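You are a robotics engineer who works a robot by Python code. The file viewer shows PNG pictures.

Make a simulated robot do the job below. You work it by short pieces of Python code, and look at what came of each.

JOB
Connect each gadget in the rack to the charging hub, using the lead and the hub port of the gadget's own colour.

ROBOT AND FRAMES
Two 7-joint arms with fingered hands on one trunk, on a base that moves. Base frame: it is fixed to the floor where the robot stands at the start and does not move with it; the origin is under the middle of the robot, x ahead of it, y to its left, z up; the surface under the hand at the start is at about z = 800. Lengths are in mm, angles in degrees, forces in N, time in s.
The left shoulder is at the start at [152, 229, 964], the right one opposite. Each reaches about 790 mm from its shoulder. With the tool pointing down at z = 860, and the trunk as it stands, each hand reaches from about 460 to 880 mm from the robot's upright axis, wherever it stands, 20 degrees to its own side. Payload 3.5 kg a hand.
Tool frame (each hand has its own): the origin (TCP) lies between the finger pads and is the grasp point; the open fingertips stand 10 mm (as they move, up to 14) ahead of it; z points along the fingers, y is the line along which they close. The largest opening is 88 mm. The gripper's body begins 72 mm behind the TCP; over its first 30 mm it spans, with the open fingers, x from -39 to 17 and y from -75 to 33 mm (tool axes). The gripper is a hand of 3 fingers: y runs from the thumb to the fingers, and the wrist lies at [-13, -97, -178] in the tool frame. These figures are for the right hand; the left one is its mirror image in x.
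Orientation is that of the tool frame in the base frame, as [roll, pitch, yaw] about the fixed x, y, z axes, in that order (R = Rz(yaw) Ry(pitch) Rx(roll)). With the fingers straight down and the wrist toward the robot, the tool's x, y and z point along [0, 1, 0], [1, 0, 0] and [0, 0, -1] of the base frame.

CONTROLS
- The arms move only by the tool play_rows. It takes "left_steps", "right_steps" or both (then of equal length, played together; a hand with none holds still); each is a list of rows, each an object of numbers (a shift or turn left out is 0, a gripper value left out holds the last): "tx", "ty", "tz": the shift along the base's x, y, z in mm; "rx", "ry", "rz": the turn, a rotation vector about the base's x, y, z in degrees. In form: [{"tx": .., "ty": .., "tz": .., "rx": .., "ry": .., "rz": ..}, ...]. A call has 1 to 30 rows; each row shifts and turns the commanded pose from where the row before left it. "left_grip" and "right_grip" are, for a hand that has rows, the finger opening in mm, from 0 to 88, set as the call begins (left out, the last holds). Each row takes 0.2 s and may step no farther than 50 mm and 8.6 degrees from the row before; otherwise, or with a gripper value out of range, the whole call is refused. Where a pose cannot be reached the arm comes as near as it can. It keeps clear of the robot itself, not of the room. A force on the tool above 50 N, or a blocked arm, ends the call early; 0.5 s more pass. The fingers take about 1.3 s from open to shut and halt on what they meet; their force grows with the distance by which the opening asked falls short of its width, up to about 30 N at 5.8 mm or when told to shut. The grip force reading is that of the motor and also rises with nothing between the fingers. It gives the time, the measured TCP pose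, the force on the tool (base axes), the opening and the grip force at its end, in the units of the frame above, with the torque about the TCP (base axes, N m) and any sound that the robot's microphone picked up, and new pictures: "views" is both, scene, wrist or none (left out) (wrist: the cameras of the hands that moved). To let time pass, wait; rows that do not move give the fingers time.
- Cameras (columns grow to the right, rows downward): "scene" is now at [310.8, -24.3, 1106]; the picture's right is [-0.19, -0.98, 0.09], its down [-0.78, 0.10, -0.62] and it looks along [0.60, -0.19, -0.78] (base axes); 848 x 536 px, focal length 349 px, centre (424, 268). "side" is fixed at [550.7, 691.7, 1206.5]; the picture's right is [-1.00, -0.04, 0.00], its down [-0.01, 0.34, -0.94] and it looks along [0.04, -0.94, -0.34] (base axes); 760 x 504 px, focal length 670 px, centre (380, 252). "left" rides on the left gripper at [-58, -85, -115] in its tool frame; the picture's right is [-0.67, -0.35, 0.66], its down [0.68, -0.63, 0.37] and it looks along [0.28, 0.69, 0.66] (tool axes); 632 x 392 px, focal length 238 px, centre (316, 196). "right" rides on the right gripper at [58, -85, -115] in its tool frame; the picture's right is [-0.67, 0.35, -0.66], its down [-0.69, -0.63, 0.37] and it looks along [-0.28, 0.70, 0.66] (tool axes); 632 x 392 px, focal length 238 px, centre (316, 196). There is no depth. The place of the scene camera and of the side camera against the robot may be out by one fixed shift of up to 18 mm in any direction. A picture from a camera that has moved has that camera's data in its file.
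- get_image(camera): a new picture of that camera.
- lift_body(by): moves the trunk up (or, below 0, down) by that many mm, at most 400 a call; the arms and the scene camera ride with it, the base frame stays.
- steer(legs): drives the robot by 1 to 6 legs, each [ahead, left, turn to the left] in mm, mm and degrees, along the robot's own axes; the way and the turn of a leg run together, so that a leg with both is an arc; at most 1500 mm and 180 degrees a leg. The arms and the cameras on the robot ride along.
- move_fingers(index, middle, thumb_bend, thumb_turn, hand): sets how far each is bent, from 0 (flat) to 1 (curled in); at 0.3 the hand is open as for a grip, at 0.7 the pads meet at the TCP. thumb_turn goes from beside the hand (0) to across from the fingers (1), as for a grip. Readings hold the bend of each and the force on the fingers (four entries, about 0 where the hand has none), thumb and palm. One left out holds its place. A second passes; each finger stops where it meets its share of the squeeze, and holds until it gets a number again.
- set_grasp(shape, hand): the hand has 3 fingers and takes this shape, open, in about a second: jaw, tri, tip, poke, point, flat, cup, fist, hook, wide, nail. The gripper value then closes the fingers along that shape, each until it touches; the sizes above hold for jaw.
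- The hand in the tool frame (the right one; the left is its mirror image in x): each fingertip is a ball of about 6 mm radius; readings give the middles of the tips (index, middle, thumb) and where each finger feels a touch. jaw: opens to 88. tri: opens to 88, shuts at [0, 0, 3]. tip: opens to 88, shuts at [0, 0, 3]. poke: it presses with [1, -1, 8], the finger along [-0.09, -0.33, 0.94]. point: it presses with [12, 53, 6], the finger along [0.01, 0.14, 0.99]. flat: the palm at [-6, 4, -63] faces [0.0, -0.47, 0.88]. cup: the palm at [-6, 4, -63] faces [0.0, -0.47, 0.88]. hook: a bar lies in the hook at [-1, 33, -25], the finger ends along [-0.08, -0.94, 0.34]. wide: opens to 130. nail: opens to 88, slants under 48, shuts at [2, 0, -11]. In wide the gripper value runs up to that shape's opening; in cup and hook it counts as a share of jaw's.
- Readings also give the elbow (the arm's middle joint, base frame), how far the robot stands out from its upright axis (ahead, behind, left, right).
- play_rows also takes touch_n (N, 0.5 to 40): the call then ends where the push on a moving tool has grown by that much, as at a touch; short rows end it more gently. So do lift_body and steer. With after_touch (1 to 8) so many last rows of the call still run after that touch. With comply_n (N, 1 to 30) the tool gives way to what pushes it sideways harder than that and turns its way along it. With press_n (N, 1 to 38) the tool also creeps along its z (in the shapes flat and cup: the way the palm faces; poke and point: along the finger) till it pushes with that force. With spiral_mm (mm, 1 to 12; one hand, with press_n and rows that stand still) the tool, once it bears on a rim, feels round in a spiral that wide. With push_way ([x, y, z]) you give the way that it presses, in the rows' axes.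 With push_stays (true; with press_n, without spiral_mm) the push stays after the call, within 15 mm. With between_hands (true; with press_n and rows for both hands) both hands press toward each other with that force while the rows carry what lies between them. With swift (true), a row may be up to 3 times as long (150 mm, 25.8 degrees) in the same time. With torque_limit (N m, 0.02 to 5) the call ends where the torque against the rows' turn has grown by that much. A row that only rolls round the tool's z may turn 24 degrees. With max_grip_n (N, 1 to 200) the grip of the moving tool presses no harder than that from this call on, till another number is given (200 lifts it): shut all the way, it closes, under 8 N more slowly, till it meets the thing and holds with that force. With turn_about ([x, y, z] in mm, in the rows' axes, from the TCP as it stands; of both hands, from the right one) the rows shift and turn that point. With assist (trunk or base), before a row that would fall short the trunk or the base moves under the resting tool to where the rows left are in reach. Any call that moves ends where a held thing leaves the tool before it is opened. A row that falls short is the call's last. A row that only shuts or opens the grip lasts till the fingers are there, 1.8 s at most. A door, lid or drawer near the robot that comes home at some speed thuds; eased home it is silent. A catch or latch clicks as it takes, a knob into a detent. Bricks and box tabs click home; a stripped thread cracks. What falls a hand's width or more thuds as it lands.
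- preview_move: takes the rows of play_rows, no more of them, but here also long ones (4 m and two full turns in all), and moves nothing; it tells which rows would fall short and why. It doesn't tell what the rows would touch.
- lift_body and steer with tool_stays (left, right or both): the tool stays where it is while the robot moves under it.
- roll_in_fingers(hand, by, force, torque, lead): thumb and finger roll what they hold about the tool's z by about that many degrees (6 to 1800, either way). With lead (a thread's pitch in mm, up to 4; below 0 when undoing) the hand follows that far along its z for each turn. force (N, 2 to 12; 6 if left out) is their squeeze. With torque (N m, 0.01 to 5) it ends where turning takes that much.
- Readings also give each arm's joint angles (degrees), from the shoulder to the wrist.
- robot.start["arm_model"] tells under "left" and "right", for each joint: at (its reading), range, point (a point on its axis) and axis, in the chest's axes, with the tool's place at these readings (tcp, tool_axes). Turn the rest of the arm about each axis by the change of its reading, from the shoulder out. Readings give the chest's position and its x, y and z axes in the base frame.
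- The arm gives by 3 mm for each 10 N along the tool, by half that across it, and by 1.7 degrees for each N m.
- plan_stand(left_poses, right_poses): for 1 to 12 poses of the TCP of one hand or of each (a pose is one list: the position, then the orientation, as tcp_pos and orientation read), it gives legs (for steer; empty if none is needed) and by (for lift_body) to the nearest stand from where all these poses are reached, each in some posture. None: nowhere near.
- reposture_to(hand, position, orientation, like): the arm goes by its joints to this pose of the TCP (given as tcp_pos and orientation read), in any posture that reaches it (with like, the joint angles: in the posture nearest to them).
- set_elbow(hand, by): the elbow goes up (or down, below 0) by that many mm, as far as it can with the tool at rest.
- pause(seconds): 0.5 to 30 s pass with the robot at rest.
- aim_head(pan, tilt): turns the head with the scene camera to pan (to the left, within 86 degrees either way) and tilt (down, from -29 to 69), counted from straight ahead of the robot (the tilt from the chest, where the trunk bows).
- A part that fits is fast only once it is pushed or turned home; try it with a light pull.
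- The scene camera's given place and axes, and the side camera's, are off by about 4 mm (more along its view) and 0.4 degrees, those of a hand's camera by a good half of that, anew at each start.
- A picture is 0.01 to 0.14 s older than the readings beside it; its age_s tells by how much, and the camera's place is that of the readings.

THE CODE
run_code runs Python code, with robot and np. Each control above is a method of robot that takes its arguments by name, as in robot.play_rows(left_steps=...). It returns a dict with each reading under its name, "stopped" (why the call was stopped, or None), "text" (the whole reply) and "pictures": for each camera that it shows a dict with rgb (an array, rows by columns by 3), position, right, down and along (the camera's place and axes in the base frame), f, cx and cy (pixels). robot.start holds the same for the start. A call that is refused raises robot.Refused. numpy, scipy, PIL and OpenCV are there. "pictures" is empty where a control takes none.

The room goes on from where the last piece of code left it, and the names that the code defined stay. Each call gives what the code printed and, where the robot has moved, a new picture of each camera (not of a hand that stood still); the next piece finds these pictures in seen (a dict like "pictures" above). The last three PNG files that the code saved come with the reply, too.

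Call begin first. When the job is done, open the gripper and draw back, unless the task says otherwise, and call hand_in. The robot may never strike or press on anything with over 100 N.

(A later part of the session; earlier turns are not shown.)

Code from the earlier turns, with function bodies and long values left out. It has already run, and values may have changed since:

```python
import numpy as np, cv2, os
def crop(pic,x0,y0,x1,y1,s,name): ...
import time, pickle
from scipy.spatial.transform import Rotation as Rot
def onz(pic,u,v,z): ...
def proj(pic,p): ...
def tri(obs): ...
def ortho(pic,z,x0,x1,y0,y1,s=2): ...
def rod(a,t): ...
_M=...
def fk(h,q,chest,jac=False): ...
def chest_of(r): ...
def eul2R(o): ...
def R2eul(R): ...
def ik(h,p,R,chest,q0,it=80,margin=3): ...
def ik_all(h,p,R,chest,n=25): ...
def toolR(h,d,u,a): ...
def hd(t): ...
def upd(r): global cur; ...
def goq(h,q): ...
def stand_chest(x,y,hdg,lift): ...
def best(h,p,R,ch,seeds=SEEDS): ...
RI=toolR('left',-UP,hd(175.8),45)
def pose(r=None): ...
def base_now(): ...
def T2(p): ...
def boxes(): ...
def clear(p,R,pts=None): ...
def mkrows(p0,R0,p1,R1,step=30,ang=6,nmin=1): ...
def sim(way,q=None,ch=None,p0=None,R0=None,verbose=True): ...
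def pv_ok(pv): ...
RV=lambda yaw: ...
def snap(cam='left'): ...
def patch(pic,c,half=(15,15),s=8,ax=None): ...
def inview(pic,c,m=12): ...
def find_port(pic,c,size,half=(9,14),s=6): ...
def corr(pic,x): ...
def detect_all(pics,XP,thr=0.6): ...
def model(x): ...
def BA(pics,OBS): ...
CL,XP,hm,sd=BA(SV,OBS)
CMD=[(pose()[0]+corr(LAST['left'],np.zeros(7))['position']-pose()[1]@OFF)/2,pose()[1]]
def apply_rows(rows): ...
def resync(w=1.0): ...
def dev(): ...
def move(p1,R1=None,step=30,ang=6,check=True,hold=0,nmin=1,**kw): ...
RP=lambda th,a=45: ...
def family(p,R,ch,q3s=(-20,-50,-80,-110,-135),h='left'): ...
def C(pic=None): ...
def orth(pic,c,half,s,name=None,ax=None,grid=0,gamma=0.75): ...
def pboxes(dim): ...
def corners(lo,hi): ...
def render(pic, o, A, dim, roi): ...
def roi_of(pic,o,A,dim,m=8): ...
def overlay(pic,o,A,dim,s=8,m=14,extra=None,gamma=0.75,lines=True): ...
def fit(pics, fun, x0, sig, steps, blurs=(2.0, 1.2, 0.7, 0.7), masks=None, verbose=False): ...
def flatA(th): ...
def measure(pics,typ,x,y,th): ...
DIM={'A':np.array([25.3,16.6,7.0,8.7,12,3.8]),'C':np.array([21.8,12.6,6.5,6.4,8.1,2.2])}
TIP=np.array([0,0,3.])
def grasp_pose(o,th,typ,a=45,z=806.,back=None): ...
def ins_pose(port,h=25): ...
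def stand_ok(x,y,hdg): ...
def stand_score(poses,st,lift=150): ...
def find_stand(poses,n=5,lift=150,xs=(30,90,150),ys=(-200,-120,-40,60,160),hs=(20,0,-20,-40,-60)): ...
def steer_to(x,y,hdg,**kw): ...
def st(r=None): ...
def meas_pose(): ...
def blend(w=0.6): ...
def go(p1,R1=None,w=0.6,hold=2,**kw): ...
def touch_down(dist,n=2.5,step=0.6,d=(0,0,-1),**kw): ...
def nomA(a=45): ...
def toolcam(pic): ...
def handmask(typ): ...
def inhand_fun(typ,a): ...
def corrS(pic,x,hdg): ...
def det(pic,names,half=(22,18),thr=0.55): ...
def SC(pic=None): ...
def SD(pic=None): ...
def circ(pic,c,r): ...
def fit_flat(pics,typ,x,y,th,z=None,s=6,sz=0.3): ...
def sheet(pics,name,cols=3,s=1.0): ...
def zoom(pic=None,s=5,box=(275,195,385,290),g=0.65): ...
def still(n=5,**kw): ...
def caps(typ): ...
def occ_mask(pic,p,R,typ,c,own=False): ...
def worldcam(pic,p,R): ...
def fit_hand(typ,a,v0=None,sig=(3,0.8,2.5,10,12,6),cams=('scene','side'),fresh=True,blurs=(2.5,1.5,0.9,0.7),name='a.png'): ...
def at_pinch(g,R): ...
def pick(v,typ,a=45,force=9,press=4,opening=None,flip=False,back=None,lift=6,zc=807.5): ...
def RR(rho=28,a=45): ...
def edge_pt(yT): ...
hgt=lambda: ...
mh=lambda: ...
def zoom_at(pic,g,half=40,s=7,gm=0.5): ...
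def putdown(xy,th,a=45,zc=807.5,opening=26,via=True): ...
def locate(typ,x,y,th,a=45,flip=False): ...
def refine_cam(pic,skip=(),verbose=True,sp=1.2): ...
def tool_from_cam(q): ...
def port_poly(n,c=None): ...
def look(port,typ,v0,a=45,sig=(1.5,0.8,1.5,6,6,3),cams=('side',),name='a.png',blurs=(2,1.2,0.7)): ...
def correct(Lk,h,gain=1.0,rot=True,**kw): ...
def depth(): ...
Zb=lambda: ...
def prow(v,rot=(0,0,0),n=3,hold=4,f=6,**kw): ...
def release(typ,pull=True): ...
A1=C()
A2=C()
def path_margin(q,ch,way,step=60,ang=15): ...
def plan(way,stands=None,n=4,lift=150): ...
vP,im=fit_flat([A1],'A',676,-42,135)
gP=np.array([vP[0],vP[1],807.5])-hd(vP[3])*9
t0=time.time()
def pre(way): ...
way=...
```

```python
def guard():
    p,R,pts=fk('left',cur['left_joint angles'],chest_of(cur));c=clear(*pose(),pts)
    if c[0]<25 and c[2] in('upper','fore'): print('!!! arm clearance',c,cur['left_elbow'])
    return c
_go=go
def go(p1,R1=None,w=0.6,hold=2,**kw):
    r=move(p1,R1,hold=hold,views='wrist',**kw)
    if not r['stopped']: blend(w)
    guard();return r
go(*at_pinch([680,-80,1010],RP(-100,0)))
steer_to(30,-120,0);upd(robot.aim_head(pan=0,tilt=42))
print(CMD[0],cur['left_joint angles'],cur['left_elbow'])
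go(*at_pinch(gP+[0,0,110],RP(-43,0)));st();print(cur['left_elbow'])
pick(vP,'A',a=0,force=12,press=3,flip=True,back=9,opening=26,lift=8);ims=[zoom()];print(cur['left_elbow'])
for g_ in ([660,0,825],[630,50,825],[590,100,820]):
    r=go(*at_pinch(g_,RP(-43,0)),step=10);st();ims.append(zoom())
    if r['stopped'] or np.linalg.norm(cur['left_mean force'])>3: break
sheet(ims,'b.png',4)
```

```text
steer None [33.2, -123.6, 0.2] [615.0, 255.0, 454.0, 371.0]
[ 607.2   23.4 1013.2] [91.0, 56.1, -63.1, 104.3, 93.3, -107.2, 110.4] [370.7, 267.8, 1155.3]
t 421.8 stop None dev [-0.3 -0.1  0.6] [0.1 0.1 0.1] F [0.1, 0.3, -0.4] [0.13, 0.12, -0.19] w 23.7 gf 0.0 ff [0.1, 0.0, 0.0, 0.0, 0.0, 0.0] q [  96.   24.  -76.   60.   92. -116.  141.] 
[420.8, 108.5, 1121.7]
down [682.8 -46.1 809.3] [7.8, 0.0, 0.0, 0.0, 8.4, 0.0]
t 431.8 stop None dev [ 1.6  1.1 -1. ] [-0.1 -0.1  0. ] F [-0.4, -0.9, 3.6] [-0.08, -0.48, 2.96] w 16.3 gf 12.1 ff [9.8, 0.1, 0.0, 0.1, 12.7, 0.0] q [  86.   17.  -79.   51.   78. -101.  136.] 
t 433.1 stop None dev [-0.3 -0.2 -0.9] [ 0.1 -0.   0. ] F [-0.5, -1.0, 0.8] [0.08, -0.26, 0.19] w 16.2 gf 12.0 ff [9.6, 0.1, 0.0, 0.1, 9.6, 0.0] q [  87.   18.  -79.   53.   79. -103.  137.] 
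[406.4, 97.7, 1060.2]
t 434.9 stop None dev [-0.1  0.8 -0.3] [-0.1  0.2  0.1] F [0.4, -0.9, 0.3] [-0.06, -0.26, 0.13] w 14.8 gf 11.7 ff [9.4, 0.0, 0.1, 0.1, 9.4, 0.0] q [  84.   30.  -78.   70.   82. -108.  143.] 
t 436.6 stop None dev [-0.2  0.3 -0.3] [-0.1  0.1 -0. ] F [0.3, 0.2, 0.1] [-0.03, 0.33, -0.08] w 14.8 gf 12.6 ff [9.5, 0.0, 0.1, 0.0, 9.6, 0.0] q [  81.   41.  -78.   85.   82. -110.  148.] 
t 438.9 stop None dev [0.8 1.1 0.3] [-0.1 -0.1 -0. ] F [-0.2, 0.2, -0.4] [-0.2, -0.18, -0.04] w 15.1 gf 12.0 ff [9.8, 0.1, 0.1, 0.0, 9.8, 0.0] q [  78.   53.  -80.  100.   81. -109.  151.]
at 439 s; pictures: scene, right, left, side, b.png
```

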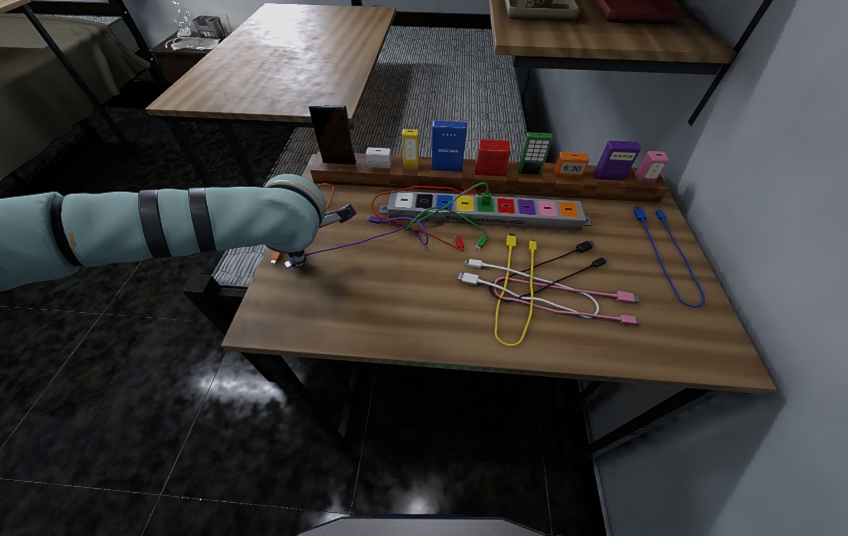

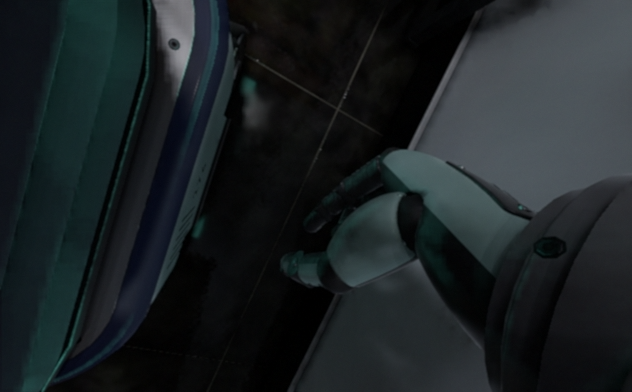

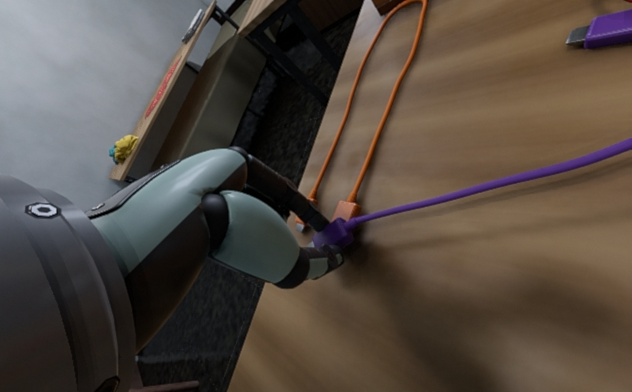

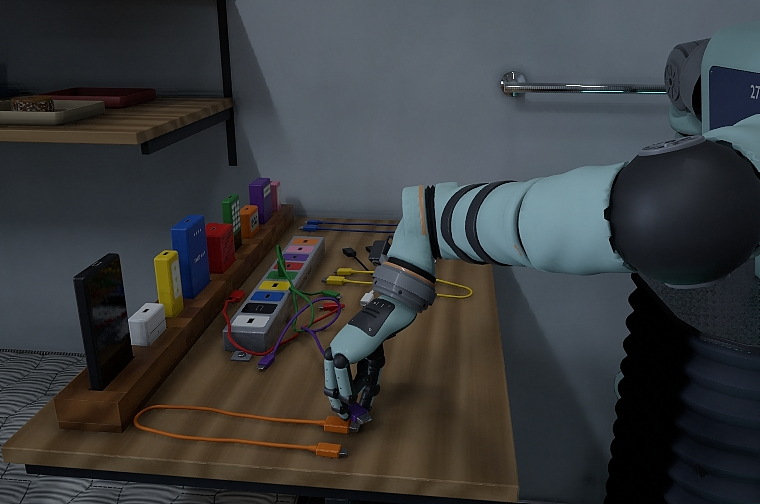

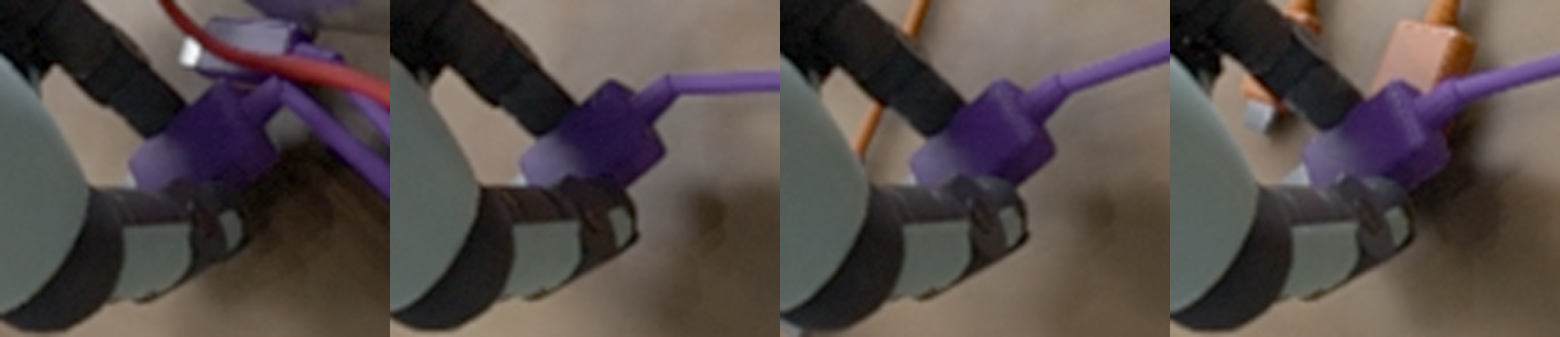

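```python
def ov(name='a.png',c=(640,-230,803),half=(240,440),s=1.75): 
    return orth(SC(snap('scene')),list(c),half,s,name,grid=100,gamma=0.7)
way=[at_pinch([540,110,835],RP(-43,0)),at_pinch([490,140,835],RP(-60,0))]
print(sim(way));pre(way)
for w_ in way:
    r=go(*w_,step=10);st()
    if r['stopped'] or np.linalg.norm(cur['left_mean force'])>3: break
crop(snap('side'),200,230,480,480,4.5,'b.png')
crop(snap('scene'),230,160,560,340,4.5,'a.png')
```

```text
[540. 110. 838.] q [  79.   59.  -82.  112.   85. -115.  160.] err 0.0 elb [ 351.  299. 1097.] (34.0, 'table', 'h12')
   [490. 140. 838.] q [  71.   73.  -80.  128.   70. -102.  142.] err 0.0 elb [ 296.  354. 1107.] (34.0, 'table', 'h12')
(array([  71.5,   72.6,  -80.1,  128.2,   69.7, -101.6,  142.4]), np.float64(0.01741710362379601), (34.0, 'table', 'h12'))
preview: every row is in reach
t 440.7 stop None dev [ 0.6  1.6 -0.4] [-0.  -0.1  0. ] F [-0.4, 0.4, 0.5] [0.03, -0.07, -0.11] w 15.8 gf 12.1 ff [9.9, 0.0, 0.0, 0.0, 9.8, 0.0] q [  78.   60.  -82.  113.   85. -115.  160.] 
t 442.4 stop None dev [-0.9  0.1 -1.2] [ 0.1 -0.  -0.1] F [-0.1, 0.1, 0.2] [-0.23, -0.05, 0.58] w 15.4 gf 12.3 ff [9.2, 0.0, 0.0, 0.0, 9.2, 0.0] q [  71.   74.  -80.  129.   70. -102.  143.]
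at 443 s; pictures: scene, left, side, b.png, a.png
```

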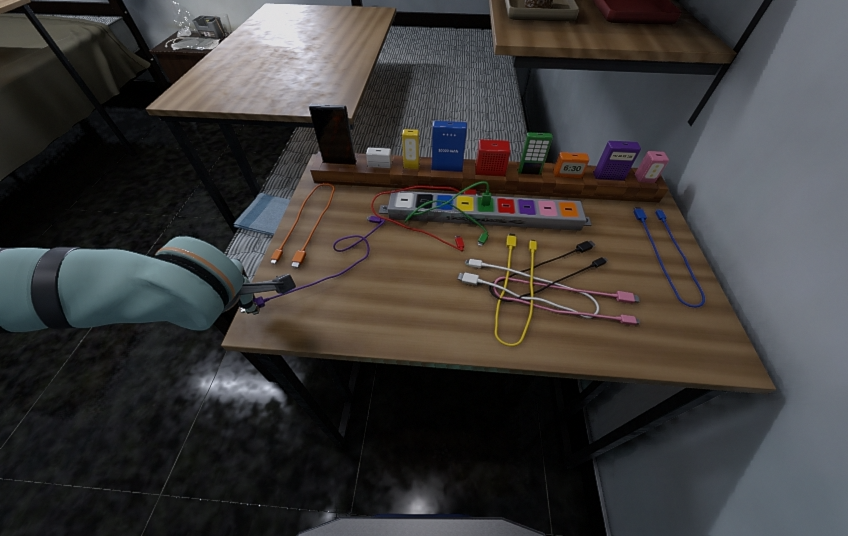

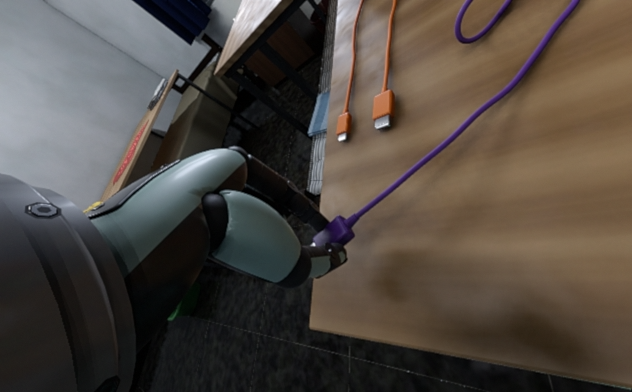

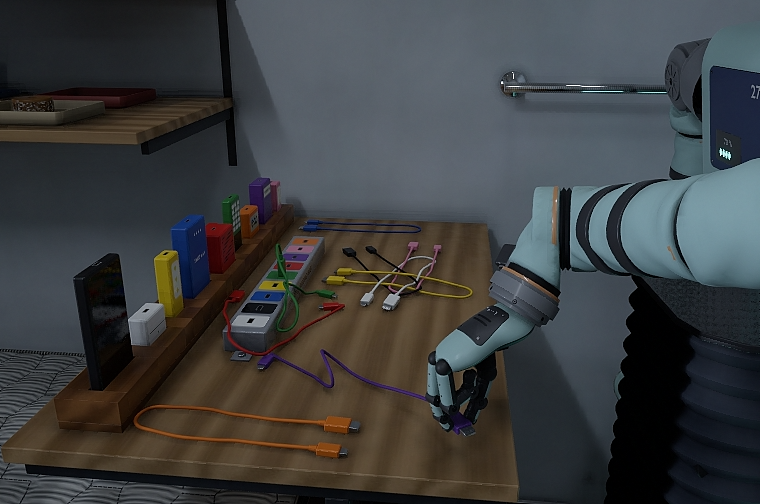

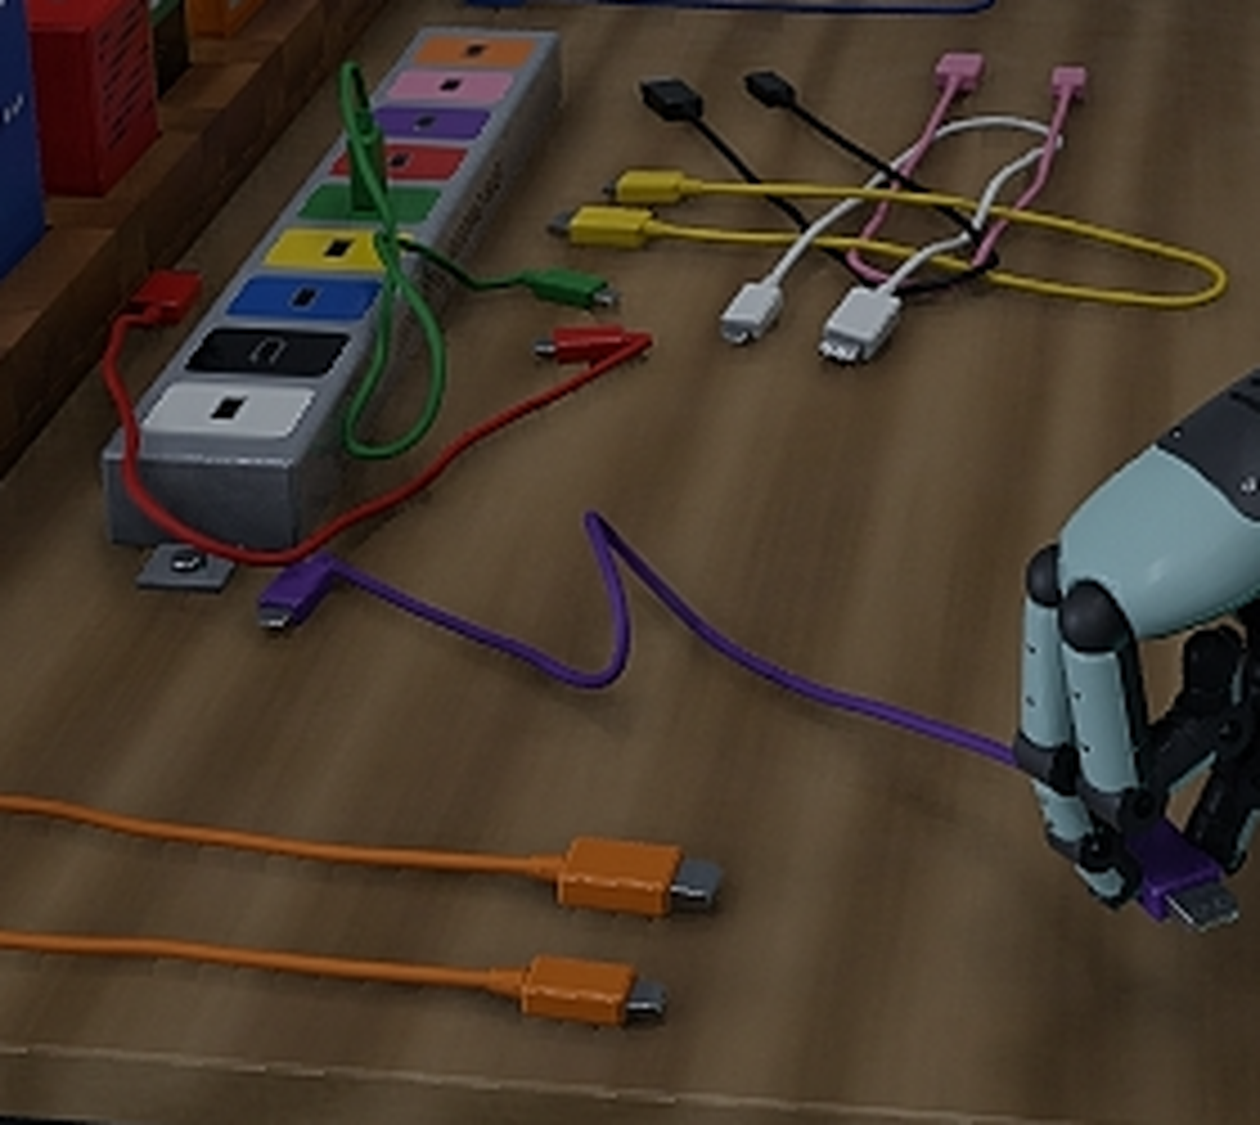

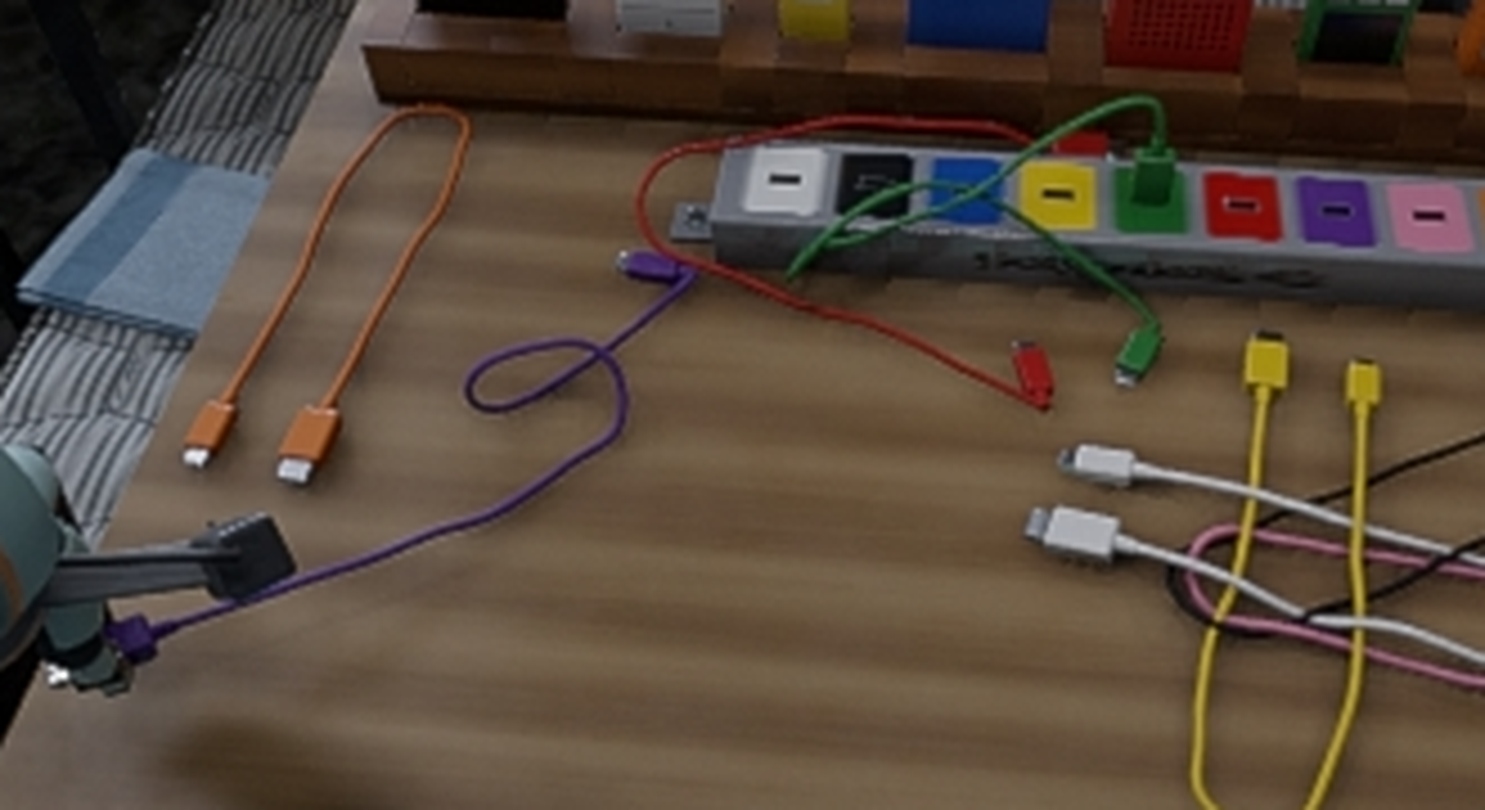

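```python
for xy in ([560,40],[520,-60],[600,0]):
  for t in (-20,0,20):
    way=[at_pinch([xy[0],xy[1],835],RP(-60,0)),at_pinch([xy[0],xy[1],815],RP(t,0))]
    q,e,wc=sim(way,verbose=False);print(xy,t,q.round(),round(e,1),wc,end=' ');pre(way)
```

```text
[560, 40] -20 [ 122.   22. -140.   90.  119.  -70.  169.] 0.2 (21.0, 'table', 'h12') preview: every row is in reach
[560, 40] 0 [ 120.   17. -144.   78.  143.  -77.  169.] 9.1 (21.0, 'table', 'h12') preview: every row is in reach
[560, 40] 20 [ 116.   18. -144.   65.  161.  -86.  169.] 36.1 (21.0, 'table', 'h12') preview: left hand would fall short: row 4 (row 4: joint 3, 7 at its end (1 is at the shoulder); short by 4.0 mm and 14.0 degrees; another posture of the arm reaches the last pose; with assist the robot looks for a place from which the rows are in reach)
[520, -60] -20 [ 129.    3. -142.   86.  138.  -67.  169.] 0.2 (21.0, 'table', 'h12') preview: left hand would fall short: row 4 (row 4: the arm would meet the robot's body; short by 3.0 mm and 5.0 degrees; the last pose is in reach with the trunk moved by -50.0 mm; with assist the robot looks for a place from which the rows are in reach)
[520, -60] 0 [ 126.    3. -144.   74.  158.  -78.  169.] 18.7 (21.0, 'table', 'h12') preview: left hand would fall short: row 4, 5 (row 4: the arm would meet the robot's body; short by 1.0 mm and 5.0 degrees; another posture of the arm reaches the last pose; with assist the robot looks for a place from which the rows are in reach)
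[520, -60] 20 [ 124.   10. -144.   77.  161.  -72.  169.] 60.6 (21.0, 'table', 'h12') preview: left hand would fall short: row 4, 5 (row 4: the arm would meet the robot's body; short by 4.0 mm and 17.0 degrees; another posture of the arm reaches the last pose; with assist the robot looks for a place from which the rows are in reach)
[600, 0] -20 [ 110.   22. -123.   74.  118.  -89.  168.] 0.1 (21.0, 'table', 'h12') preview: every row is in reach
[600, 0] 0 [ 115.   10. -141.   60.  148.  -87.  169.] 0.1 (21.0, 'table', 'h12') preview: every row is in reach
[600, 0] 20 [ 113.   11. -144.   53.  161.  -89.  169.] 35.6 (21.0, 'table', 'h12') preview: left hand would fall short: row 5 (row 5: joint 3, 5, 7 at its end (1 is at the shoulder); short by 2.0 mm and 8.0 degrees; another posture of the arm reaches the last pose; with assist the robot looks for a place from which the rows are in reach)
at 443 s; pictures: scene, side
```

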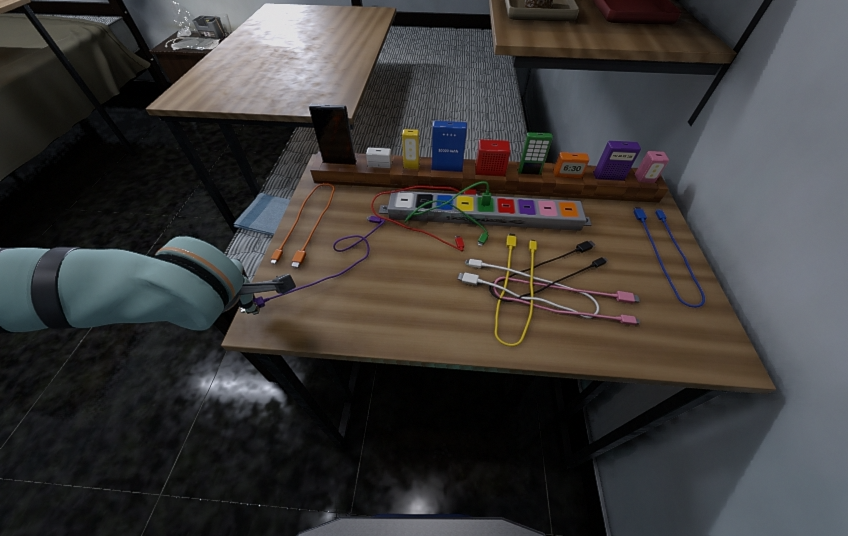

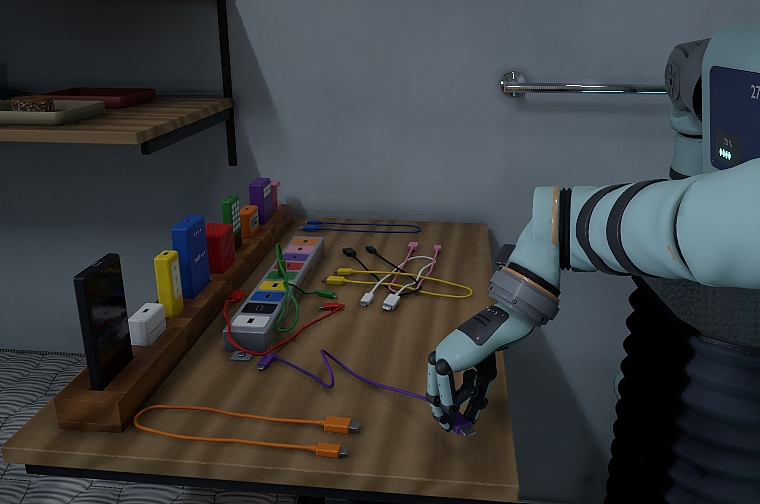

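```python
way=[at_pinch([530,95,830],RP(-22,0)),at_pinch([530,95,812],RP(-22,0))]
print(sim(way));assert pre(way)
go(*way[0],step=12,ang=5);st()
putdown([530,95],-22,a=0,via=False,opening=28);st()
go(*at_pinch([600,-50,950],RP(-80,0)));go(*at_pinch([670,-190,900],RP(-80,0)));A1=C();st()
orth(A1,[650,-200,804],(90,130),5.5,'a.png',grid=50)
```

```text
[530.  95. 833.] q [ 126.   31. -144.  103.  111.  -66.  169.] err 7.0 elb [ 390.  120. 1260.] (36.0, 'table', 'h12')
   [530.  95. 815.] q [ 123.   30. -144.  101.  110.  -65.  169.] err 9.0 elb [ 396.  118. 1245.] (18.0, 'table', 'h12')
(array([ 122.8,   30. , -144. ,  100.7,  109.7,  -64.8,  169. ]), np.float64(9.022507307723215), (18.0, 'table', 'h12'))
preview: every row is in reach
t 446.3 stop None dev [ 0.2  0.2 -0.2] [ 0.3  0.1 -0.3] F [0.5, -0.6, 0.8] [0.11, 0.01, 0.08] w 15.3 gf 12.0 ff [9.6, 0.0, 0.0, 0.0, 9.6, 0.1] q [  36.   -2.   -6.  105.   34. -164.  136.] 
t 453.0 stop None dev [ 0.6  0.3 -0.1] [-0.1 -0.1  0. ] F [0.3, -0.1, 0.4] [-0.16, -0.1, 0.21] w 26.9 gf 0.1 ff [0.0, 0.1, 0.1, 0.0, 0.1, 0.0] q [  38.   -6.   -3.  106.   29. -164.  131.] 
t 457.4 stop None dev [-0.1  0.3 -0.9] [0.2 0.1 0. ] F [-0.4, -1.9, -0.7] [1.38, -0.44, 0.03] w 26.8 gf 0.0 ff [0.0, 0.1, 0.0, 0.1, 0.0, 0.1] q [  83.    2.  -43.   53.   52. -103.   95.]
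at 457 s; pictures: scene, left, side, a.png
```

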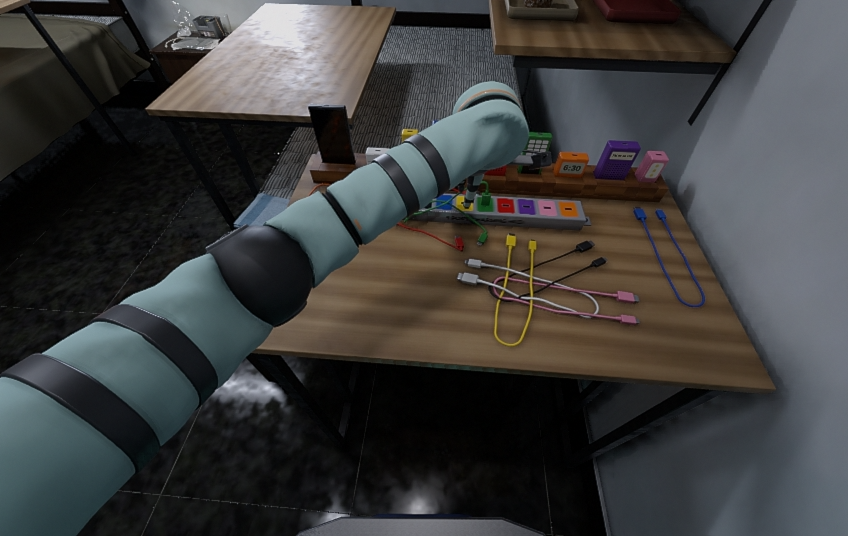

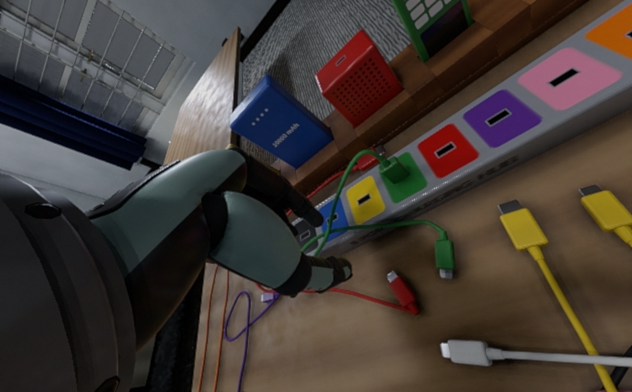

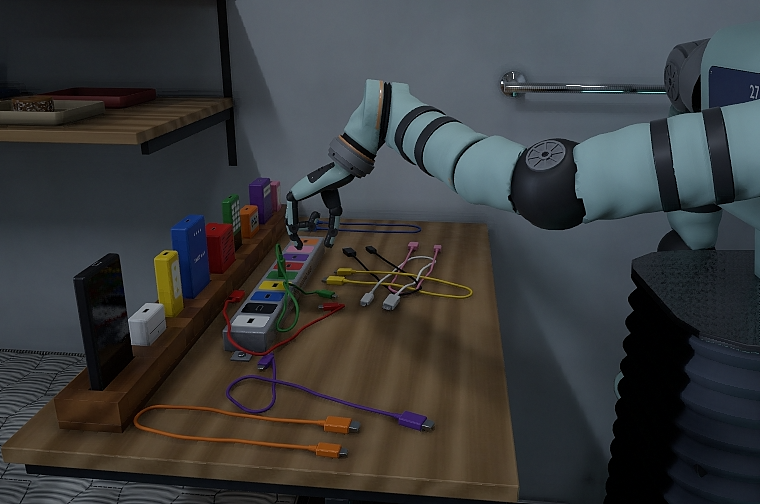

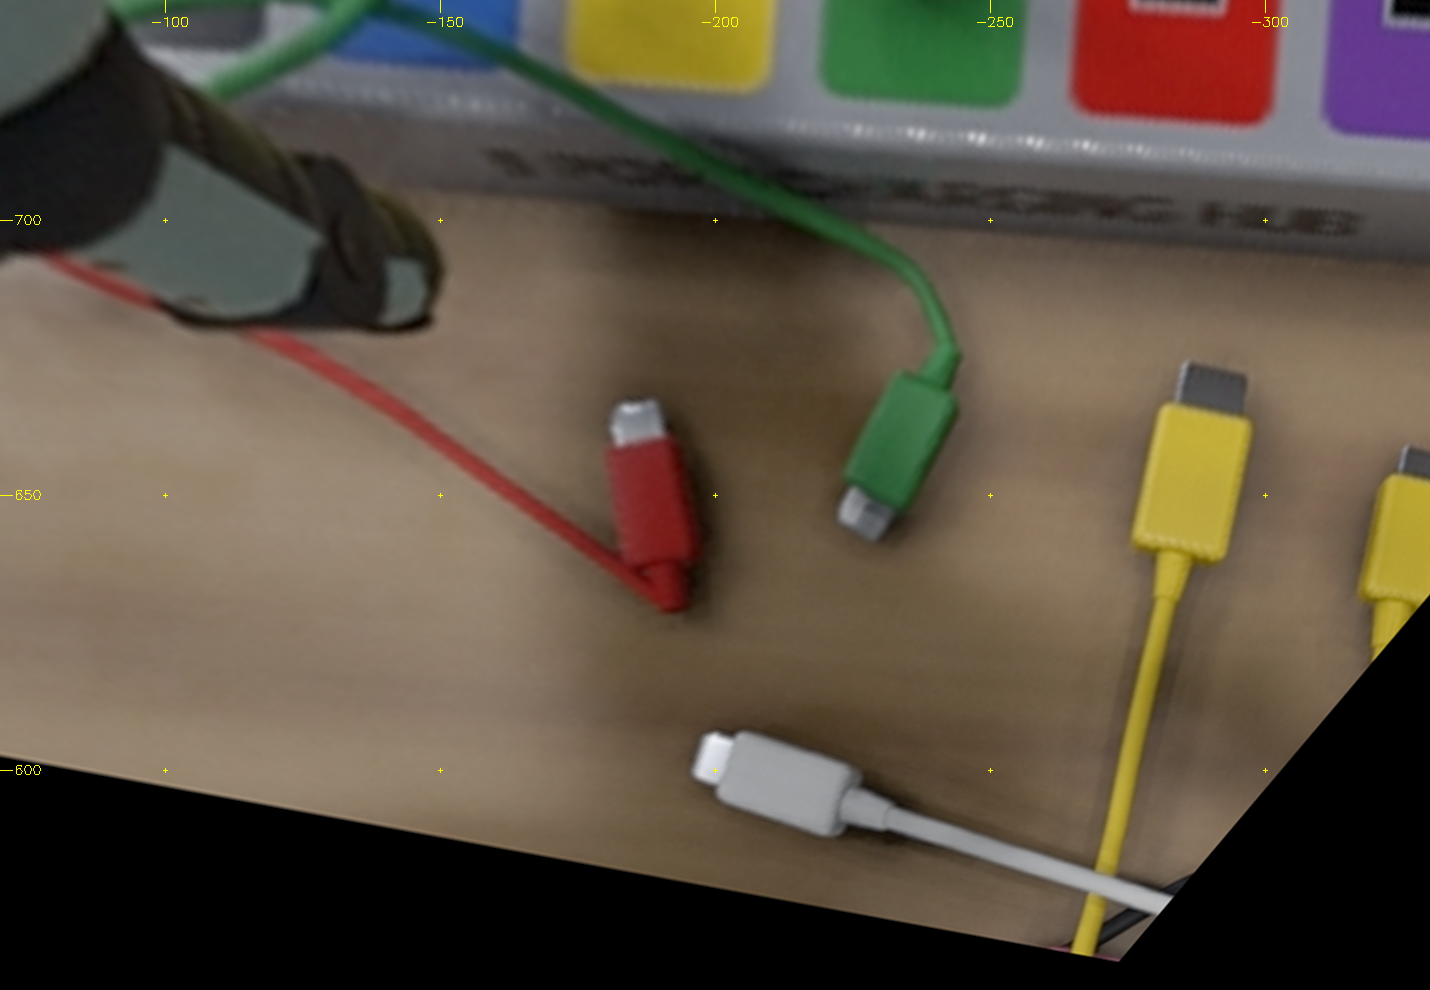

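```python
vC,im=fit_flat([A1],'C',649,-229,155);print(vC)
gC=np.array([vC[0],vC[1],807.5])-hd(vC[3])*11.4
spot=[625,-205]
way=[at_pinch(gC+[0,0,50],RP(vC[3],0)),at_pinch(gC,RP(vC[3],0)),at_pinch(spot+[812],RP(-125,0)),at_pinch(spot+[807.5],RP(-125,45)),at_pinch([680,-280,950],RP(-160,0)),at_pinch(XP['ggreen']+[0,0,25],RI)]
out=plan(way,n=8)
```

```text
[ 649.5 -228.5  803.7  152.1]
   (40, (90, -40, -40), array([ 61.,  56., -45.,  79., 124., -81., -30.]), array([ 81.,  48., -62.,  64.,  67., -45., -13.]))
   (38, (90, -120, -20), array([ 71.,  34., -45.,  63., 124., -95., -37.]), array([ 86.,  23., -53.,  45.,  74., -45., -40.]))
   (36, (90, 60, -60), array([ 51.,  75., -45.,  84., 128., -66., -31.]), array([ 87.,  69., -86.,  69.,  66., -36.,   6.]))
   (30, (150, -40, -40), array([ 57.,  58., -45.,  94., 117., -75., -20.]), array([ 78.,  51., -61.,  81.,  58., -55.,   5.]))
   (28, (30, -120, -40), array([ 58.,  64., -45.,  71., 136., -85., -44.]), array([ 71.,  54., -46.,  61.,  77., -46., -36.]))
   (17, (150, -40, -20), array([ 72.,  24., -45.,  67., 114., -91., -26.]), array([ 90.,  13., -57.,  43.,  64., -46., -25.]))
   (14, (150, -120, -40), array([ 49.,  74., -45., 105., 124., -68., -28.]), array([ 75.,  67., -65.,  97.,  58., -51.,  10.]))
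   (13, (90, -120, -40), array([ 53.,  70., -45.,  90., 131., -76., -37.]), array([ 90.,  67., -87.,  82.,  65., -32.,  -0.]))
at 457 s; pictures: none, as the robot has not moved
```

```python
def pick(v,typ,a=45,force=9,press=3,opening=None,flip=False,back=None,lift=6,zc=807.5,hold_n=None):
    th=v[3];g=np.array([v[0],v[1],zc])-hd(th)*(DIM[typ][0]/2+0.5 if back is None else back)
    R=RP(th+(180 if flip else 0),a)
    go(*at_pinch(g+[0,0,22],R),left_grip=opening or DIM[typ][1]+12,max_grip_n=200)
    go(*at_pinch(g+[0,0,7],R),step=6,w=0.4)
    go(*at_pinch(g+[0,0,3],R),step=2,w=0.3)
    r=touch_down(8,n=2,step=0.5)
    still(5,press_n=press,push_way=[0,0,-1],push_stays=True);zz=(meas_pose()[0]+R@TIP)[2];print('down: pinch z %.1f'%zz,cur['left_finger forces'])
    if zz>810.3: raise RuntimeError('fingers stand on something')
    still(8,left_grip=0,max_grip_n=force,press_n=press,push_way=[0,0,-1]);still(3);blend(0.7)
    go(CMD[0]+[0,0,lift],step=2,w=0.5)
    if hold_n: setgrip(hold_n,force)
    st()
    if cur['left_finger forces'][0]<1.5: raise RuntimeError('nothing held')
def setgrip(n,force):
    f=cur['left_finger forces'][0]
    if f>1 and abs(f-n)>1.5:
        GF[0]=float(np.clip(force*n/f,4,2.2*n));still(6,left_grip=0,max_grip_n=GF[0])
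    else: GF[0]=force
GF=[9]
go(*at_pinch([640,-120,990],RP(-110,0)))
steer_to(90,-60,-35);upd(robot.aim_head(pan=12,tilt=42))
go(*at_pinch([650,-220,960],RP(-170,0)))
vC,im=locate('C',*vC[[0,1,3]],a=0)
pick(vC,'C',a=0,force=8,lift=8)
go(*at_pinch(spot+[816],RP(-125,0)),step=10,ang=6);st()
putdown(spot,-125,a=0,via=False,opening=24)
xy=np.array(spot)+hd(-125)[:2]*11.4
vC,im2=locate('C',xy[0],xy[1],-125)
sheet(im+im2,'b.png')
```

```text
steer None [90.2, -55.3, -34.3] [648.0, 248.0, 324.0, 372.0]
plug [ 648.9 -228.4  803.7  152.6]
down: pinch z 807.0 [0.6, 0.1, 0.0, 0.1, 3.4, 0.1]
t 478.8 stop None dev [ 0.6 -0.3  0.1] [0.1 0.  0. ] F [-0.6, 0.5, -0.9] [0.42, -0.03, -0.06] w 8.7 gf 8.4 ff [6.8, 0.0, 0.1, 0.0, 6.6, 0.1] q [  51.   30.  -14.   72.  105. -108.  -26.] 
!!! arm clearance (1.1, 'table', 'upper') [450.9, 94.0, 860.9]
t 482.1 stop None dev [ 0.8 -0.2 -0.8] [ 0.2 -0.1  0.1] F [-0.2, -0.1, -0.7] [0.18, 0.34, -0.31] w 8.7 gf 8.1 ff [6.6, 0.1, 0.1, 0.0, 6.6, 0.1] q [  32.   22.  -15.  112.   48. -111.   65.] 
!!! arm clearance (1.0, 'table', 'upper') [448.4, 94.3, 861.6]
!!! arm clearance (7.9, 'table', 'upper') [461.9, 75.7, 870.9]
STOPPED stopped in row 6 (left hand): the arm was blocked (forearm on something outside); the commanded pose is now the measured one
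!!! arm clearance (9.2, 'table', 'upper') [457.3, 134.9, 874.7]
plug [ 621.8 -216.   803.6 -116.1]
at 491 s; hardest press of base, trunk or arm so far: 44 N; pictures: scene, right, left, side, b.png
```

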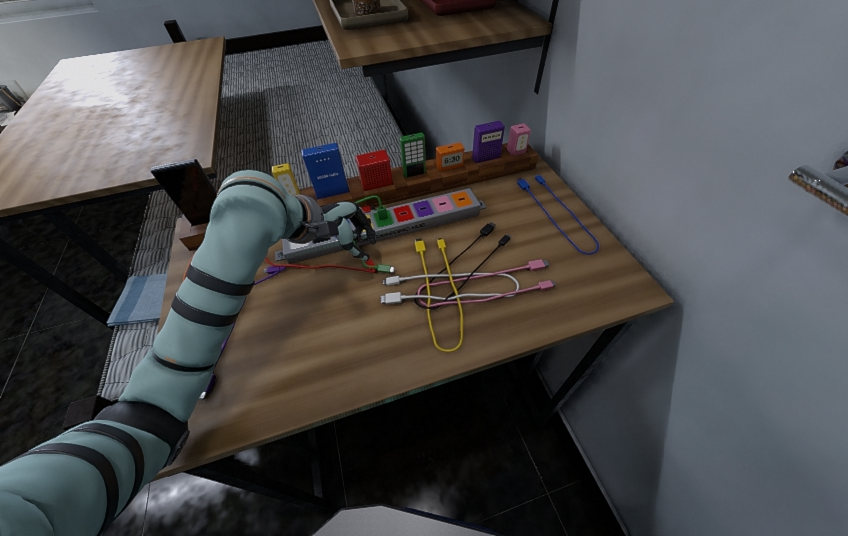

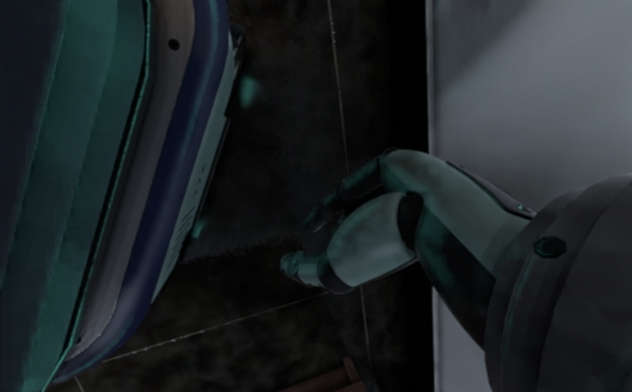

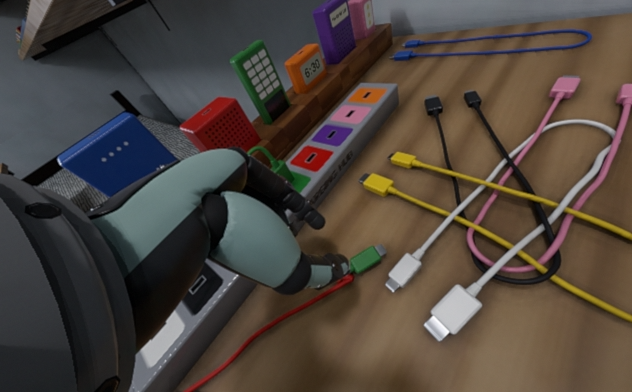

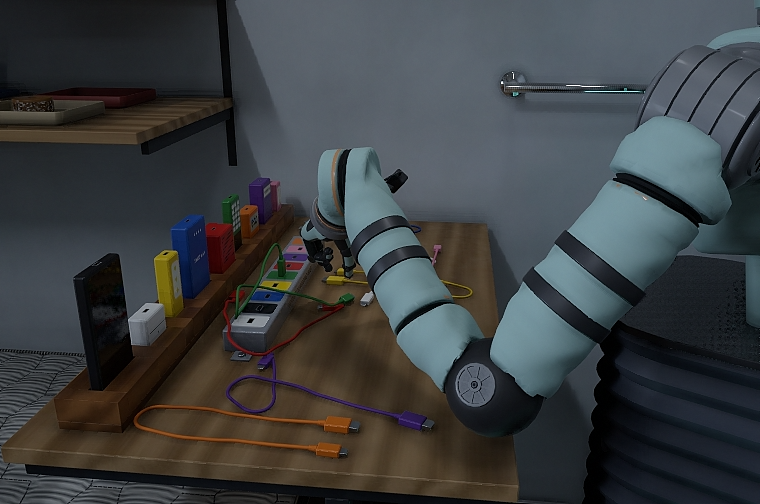

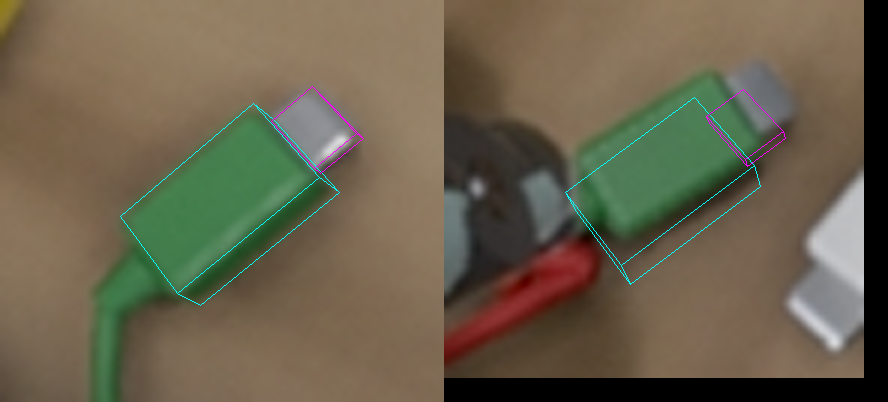

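```python
r=robot.set_elbow(hand='left',by=220)
upd(r); resync()
print(r['text'][:1500])
```

```text
time_s: 492.5
left_tcp_pos: [638.9, -188.1, 861.3]
left_orientation: [179.6, 24.9, 54.9]
left_ft_force: [0.5, -0.7, 0.0]
left_wrist_torque: [0.01, -0.01, 0.01]
left_width: 22.7
left_grasp_force: 0.0
left_shape: tip
left_bend: [0.58, 0.94, 0.59, 1.0]
left_finger forces: [0.0, 0.0, 0.1, 0.0, 0.0, 0.0]
left_fingertips: [[0.6, 17.9, 4.0], [7.1, -2.5, -39.7], [-0.2, -17.8, 1.1]]
left_joint angles: [59.7, 75.4, -63.8, 114.1, 63.5, -44.3, 87.6]
left_elbow: [564.0, 210.7, 1090.0]
right_tcp_pos: [-58.6, -313.4, 339.6]
right_orientation: [-135.9, 2.9, 30.2]
right_ft_force: [-0.3, 0.9, 0.7]
right_wrist_torque: [-0.01, 0.04, 0.01]
right_width: 20.0
right_grasp_force: 0.1
right_shape: tip
right_bend: [0.6, 0.93, 0.61, 1.0]
right_finger forces: [0.0, 0.0, 0.0, 0.0, 0.0, 0.0]
right_fingertips: [[0.4, 15.7, 3.6], [-7.8, -2.6, -39.0], [0.1, -17.0, 2.7]]
right_joint angles: [-1.1, 8.2, -1.8, 23.8, 29.9, -25.4, 12.0]
right_elbow: [-45.5, -310.5, 819.8]
trunk travel left (down, up): [-199.0, 255.0]
robot x, y, heading: [90.0, -55.4, -34.3]
stands out: [566.0, 248.0, 561.0, 371.0]
chest position: [108.0, -70.2, 1123.1]
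chest axes: [[0.8128, -0.5565, -0.1722], [0.5649, 0.8252, -0.0004], [0.1423, -0.0969, 0.9851]]
head pan, tilt: [12.1, 42.0]
hardest press of base, trunk or arm so far: 44 N
stops so far: 1
at 493 s; hardest press of base, trunk or arm so far: 44 N; pictures: scene, side
```

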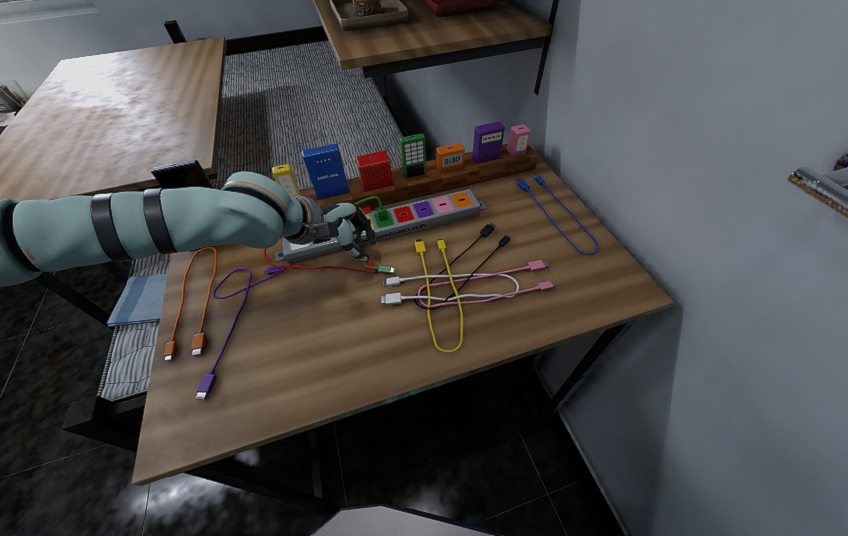

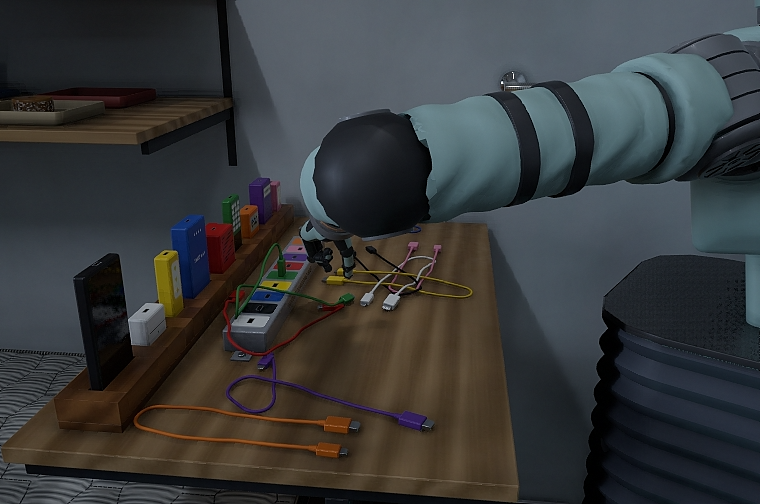

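```python
def keep_elbow(zmin=1000,to=1070):
    z=cur['left_elbow'][2]
    if z<zmin:
        r=upd(robot.set_elbow(hand='left',by=float(to-z)));print('elbow',z,'->',r['left_elbow'][2],r['stopped'] or '')
def go(p1,R1=None,w=0.6,hold=2,ok=False,step=30,ang=6,**kw):
    p1=np.array(p1,float);R1=CMD[1] if R1 is None else R1
    n=len(mkrows(CMD[0],CMD[1],p1,R1,step,ang));big=np.linalg.norm(p1-CMD[0])>40 or Rot.from_matrix(R1@CMD[1].T).magnitude()>0.15
    if big: keep_elbow()
    k=int(np.ceil(n/8)) if big else 1
    p0,R0=CMD[0].copy(),CMD[1].copy();rv=Rot.from_matrix(R1@R0.T).as_rotvec()
    for i in range(1,k+1):
        r=move(p0+(p1-p0)*i/k,Rot.from_rotvec(rv*i/k).as_matrix()@R0,step=step,ang=ang,hold=hold if i==k else 0,views='wrist' if i==k else 'none',**kw)
        if r['stopped']:
            if ok: return r
            raise RuntimeError('stopped: '+r['stopped'])
        kw.pop('left_grip',None)
        if i<k: keep_elbow(960)
    blend(w);guard();return r
print(CMD[0],R2eul(CMD[1]))
v,im=locate('C',625,-218,-110)
sd=SD(snap('side'));sc=SC(snap('scene'))
v3,im3=fit_flat([C(),sd,sc],'C',v[0],v[1],v[3]);print(v3)
sheet(im3+[orth(C(),[635,-205,805],(45,45),6,grid=20)],'a.png',2);st()
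```

```text
[ 638.9 -188.1  861.3] [179.6  24.9  54.9]
plug [ 623.7 -215.8  803.7 -119.6]
[ 623.3 -215.5  803.8 -121.5]
t 494.6 stop None dev [ 0.6 -0.4 -0.8] [ 0.1 -0.1 -0.1] F [0.0, 0.4, 1.2] [-0.11, 0.07, -0.18] w 22.7 gf 0.1 ff [0.1, 0.0, 0.1, 0.0, 0.1, 0.0] q [ 39.  75. -48. 117.  42. -33. 112.]
at 495 s; hardest press of base, trunk or arm so far: 44 N; pictures: scene, left, side, a.png
```

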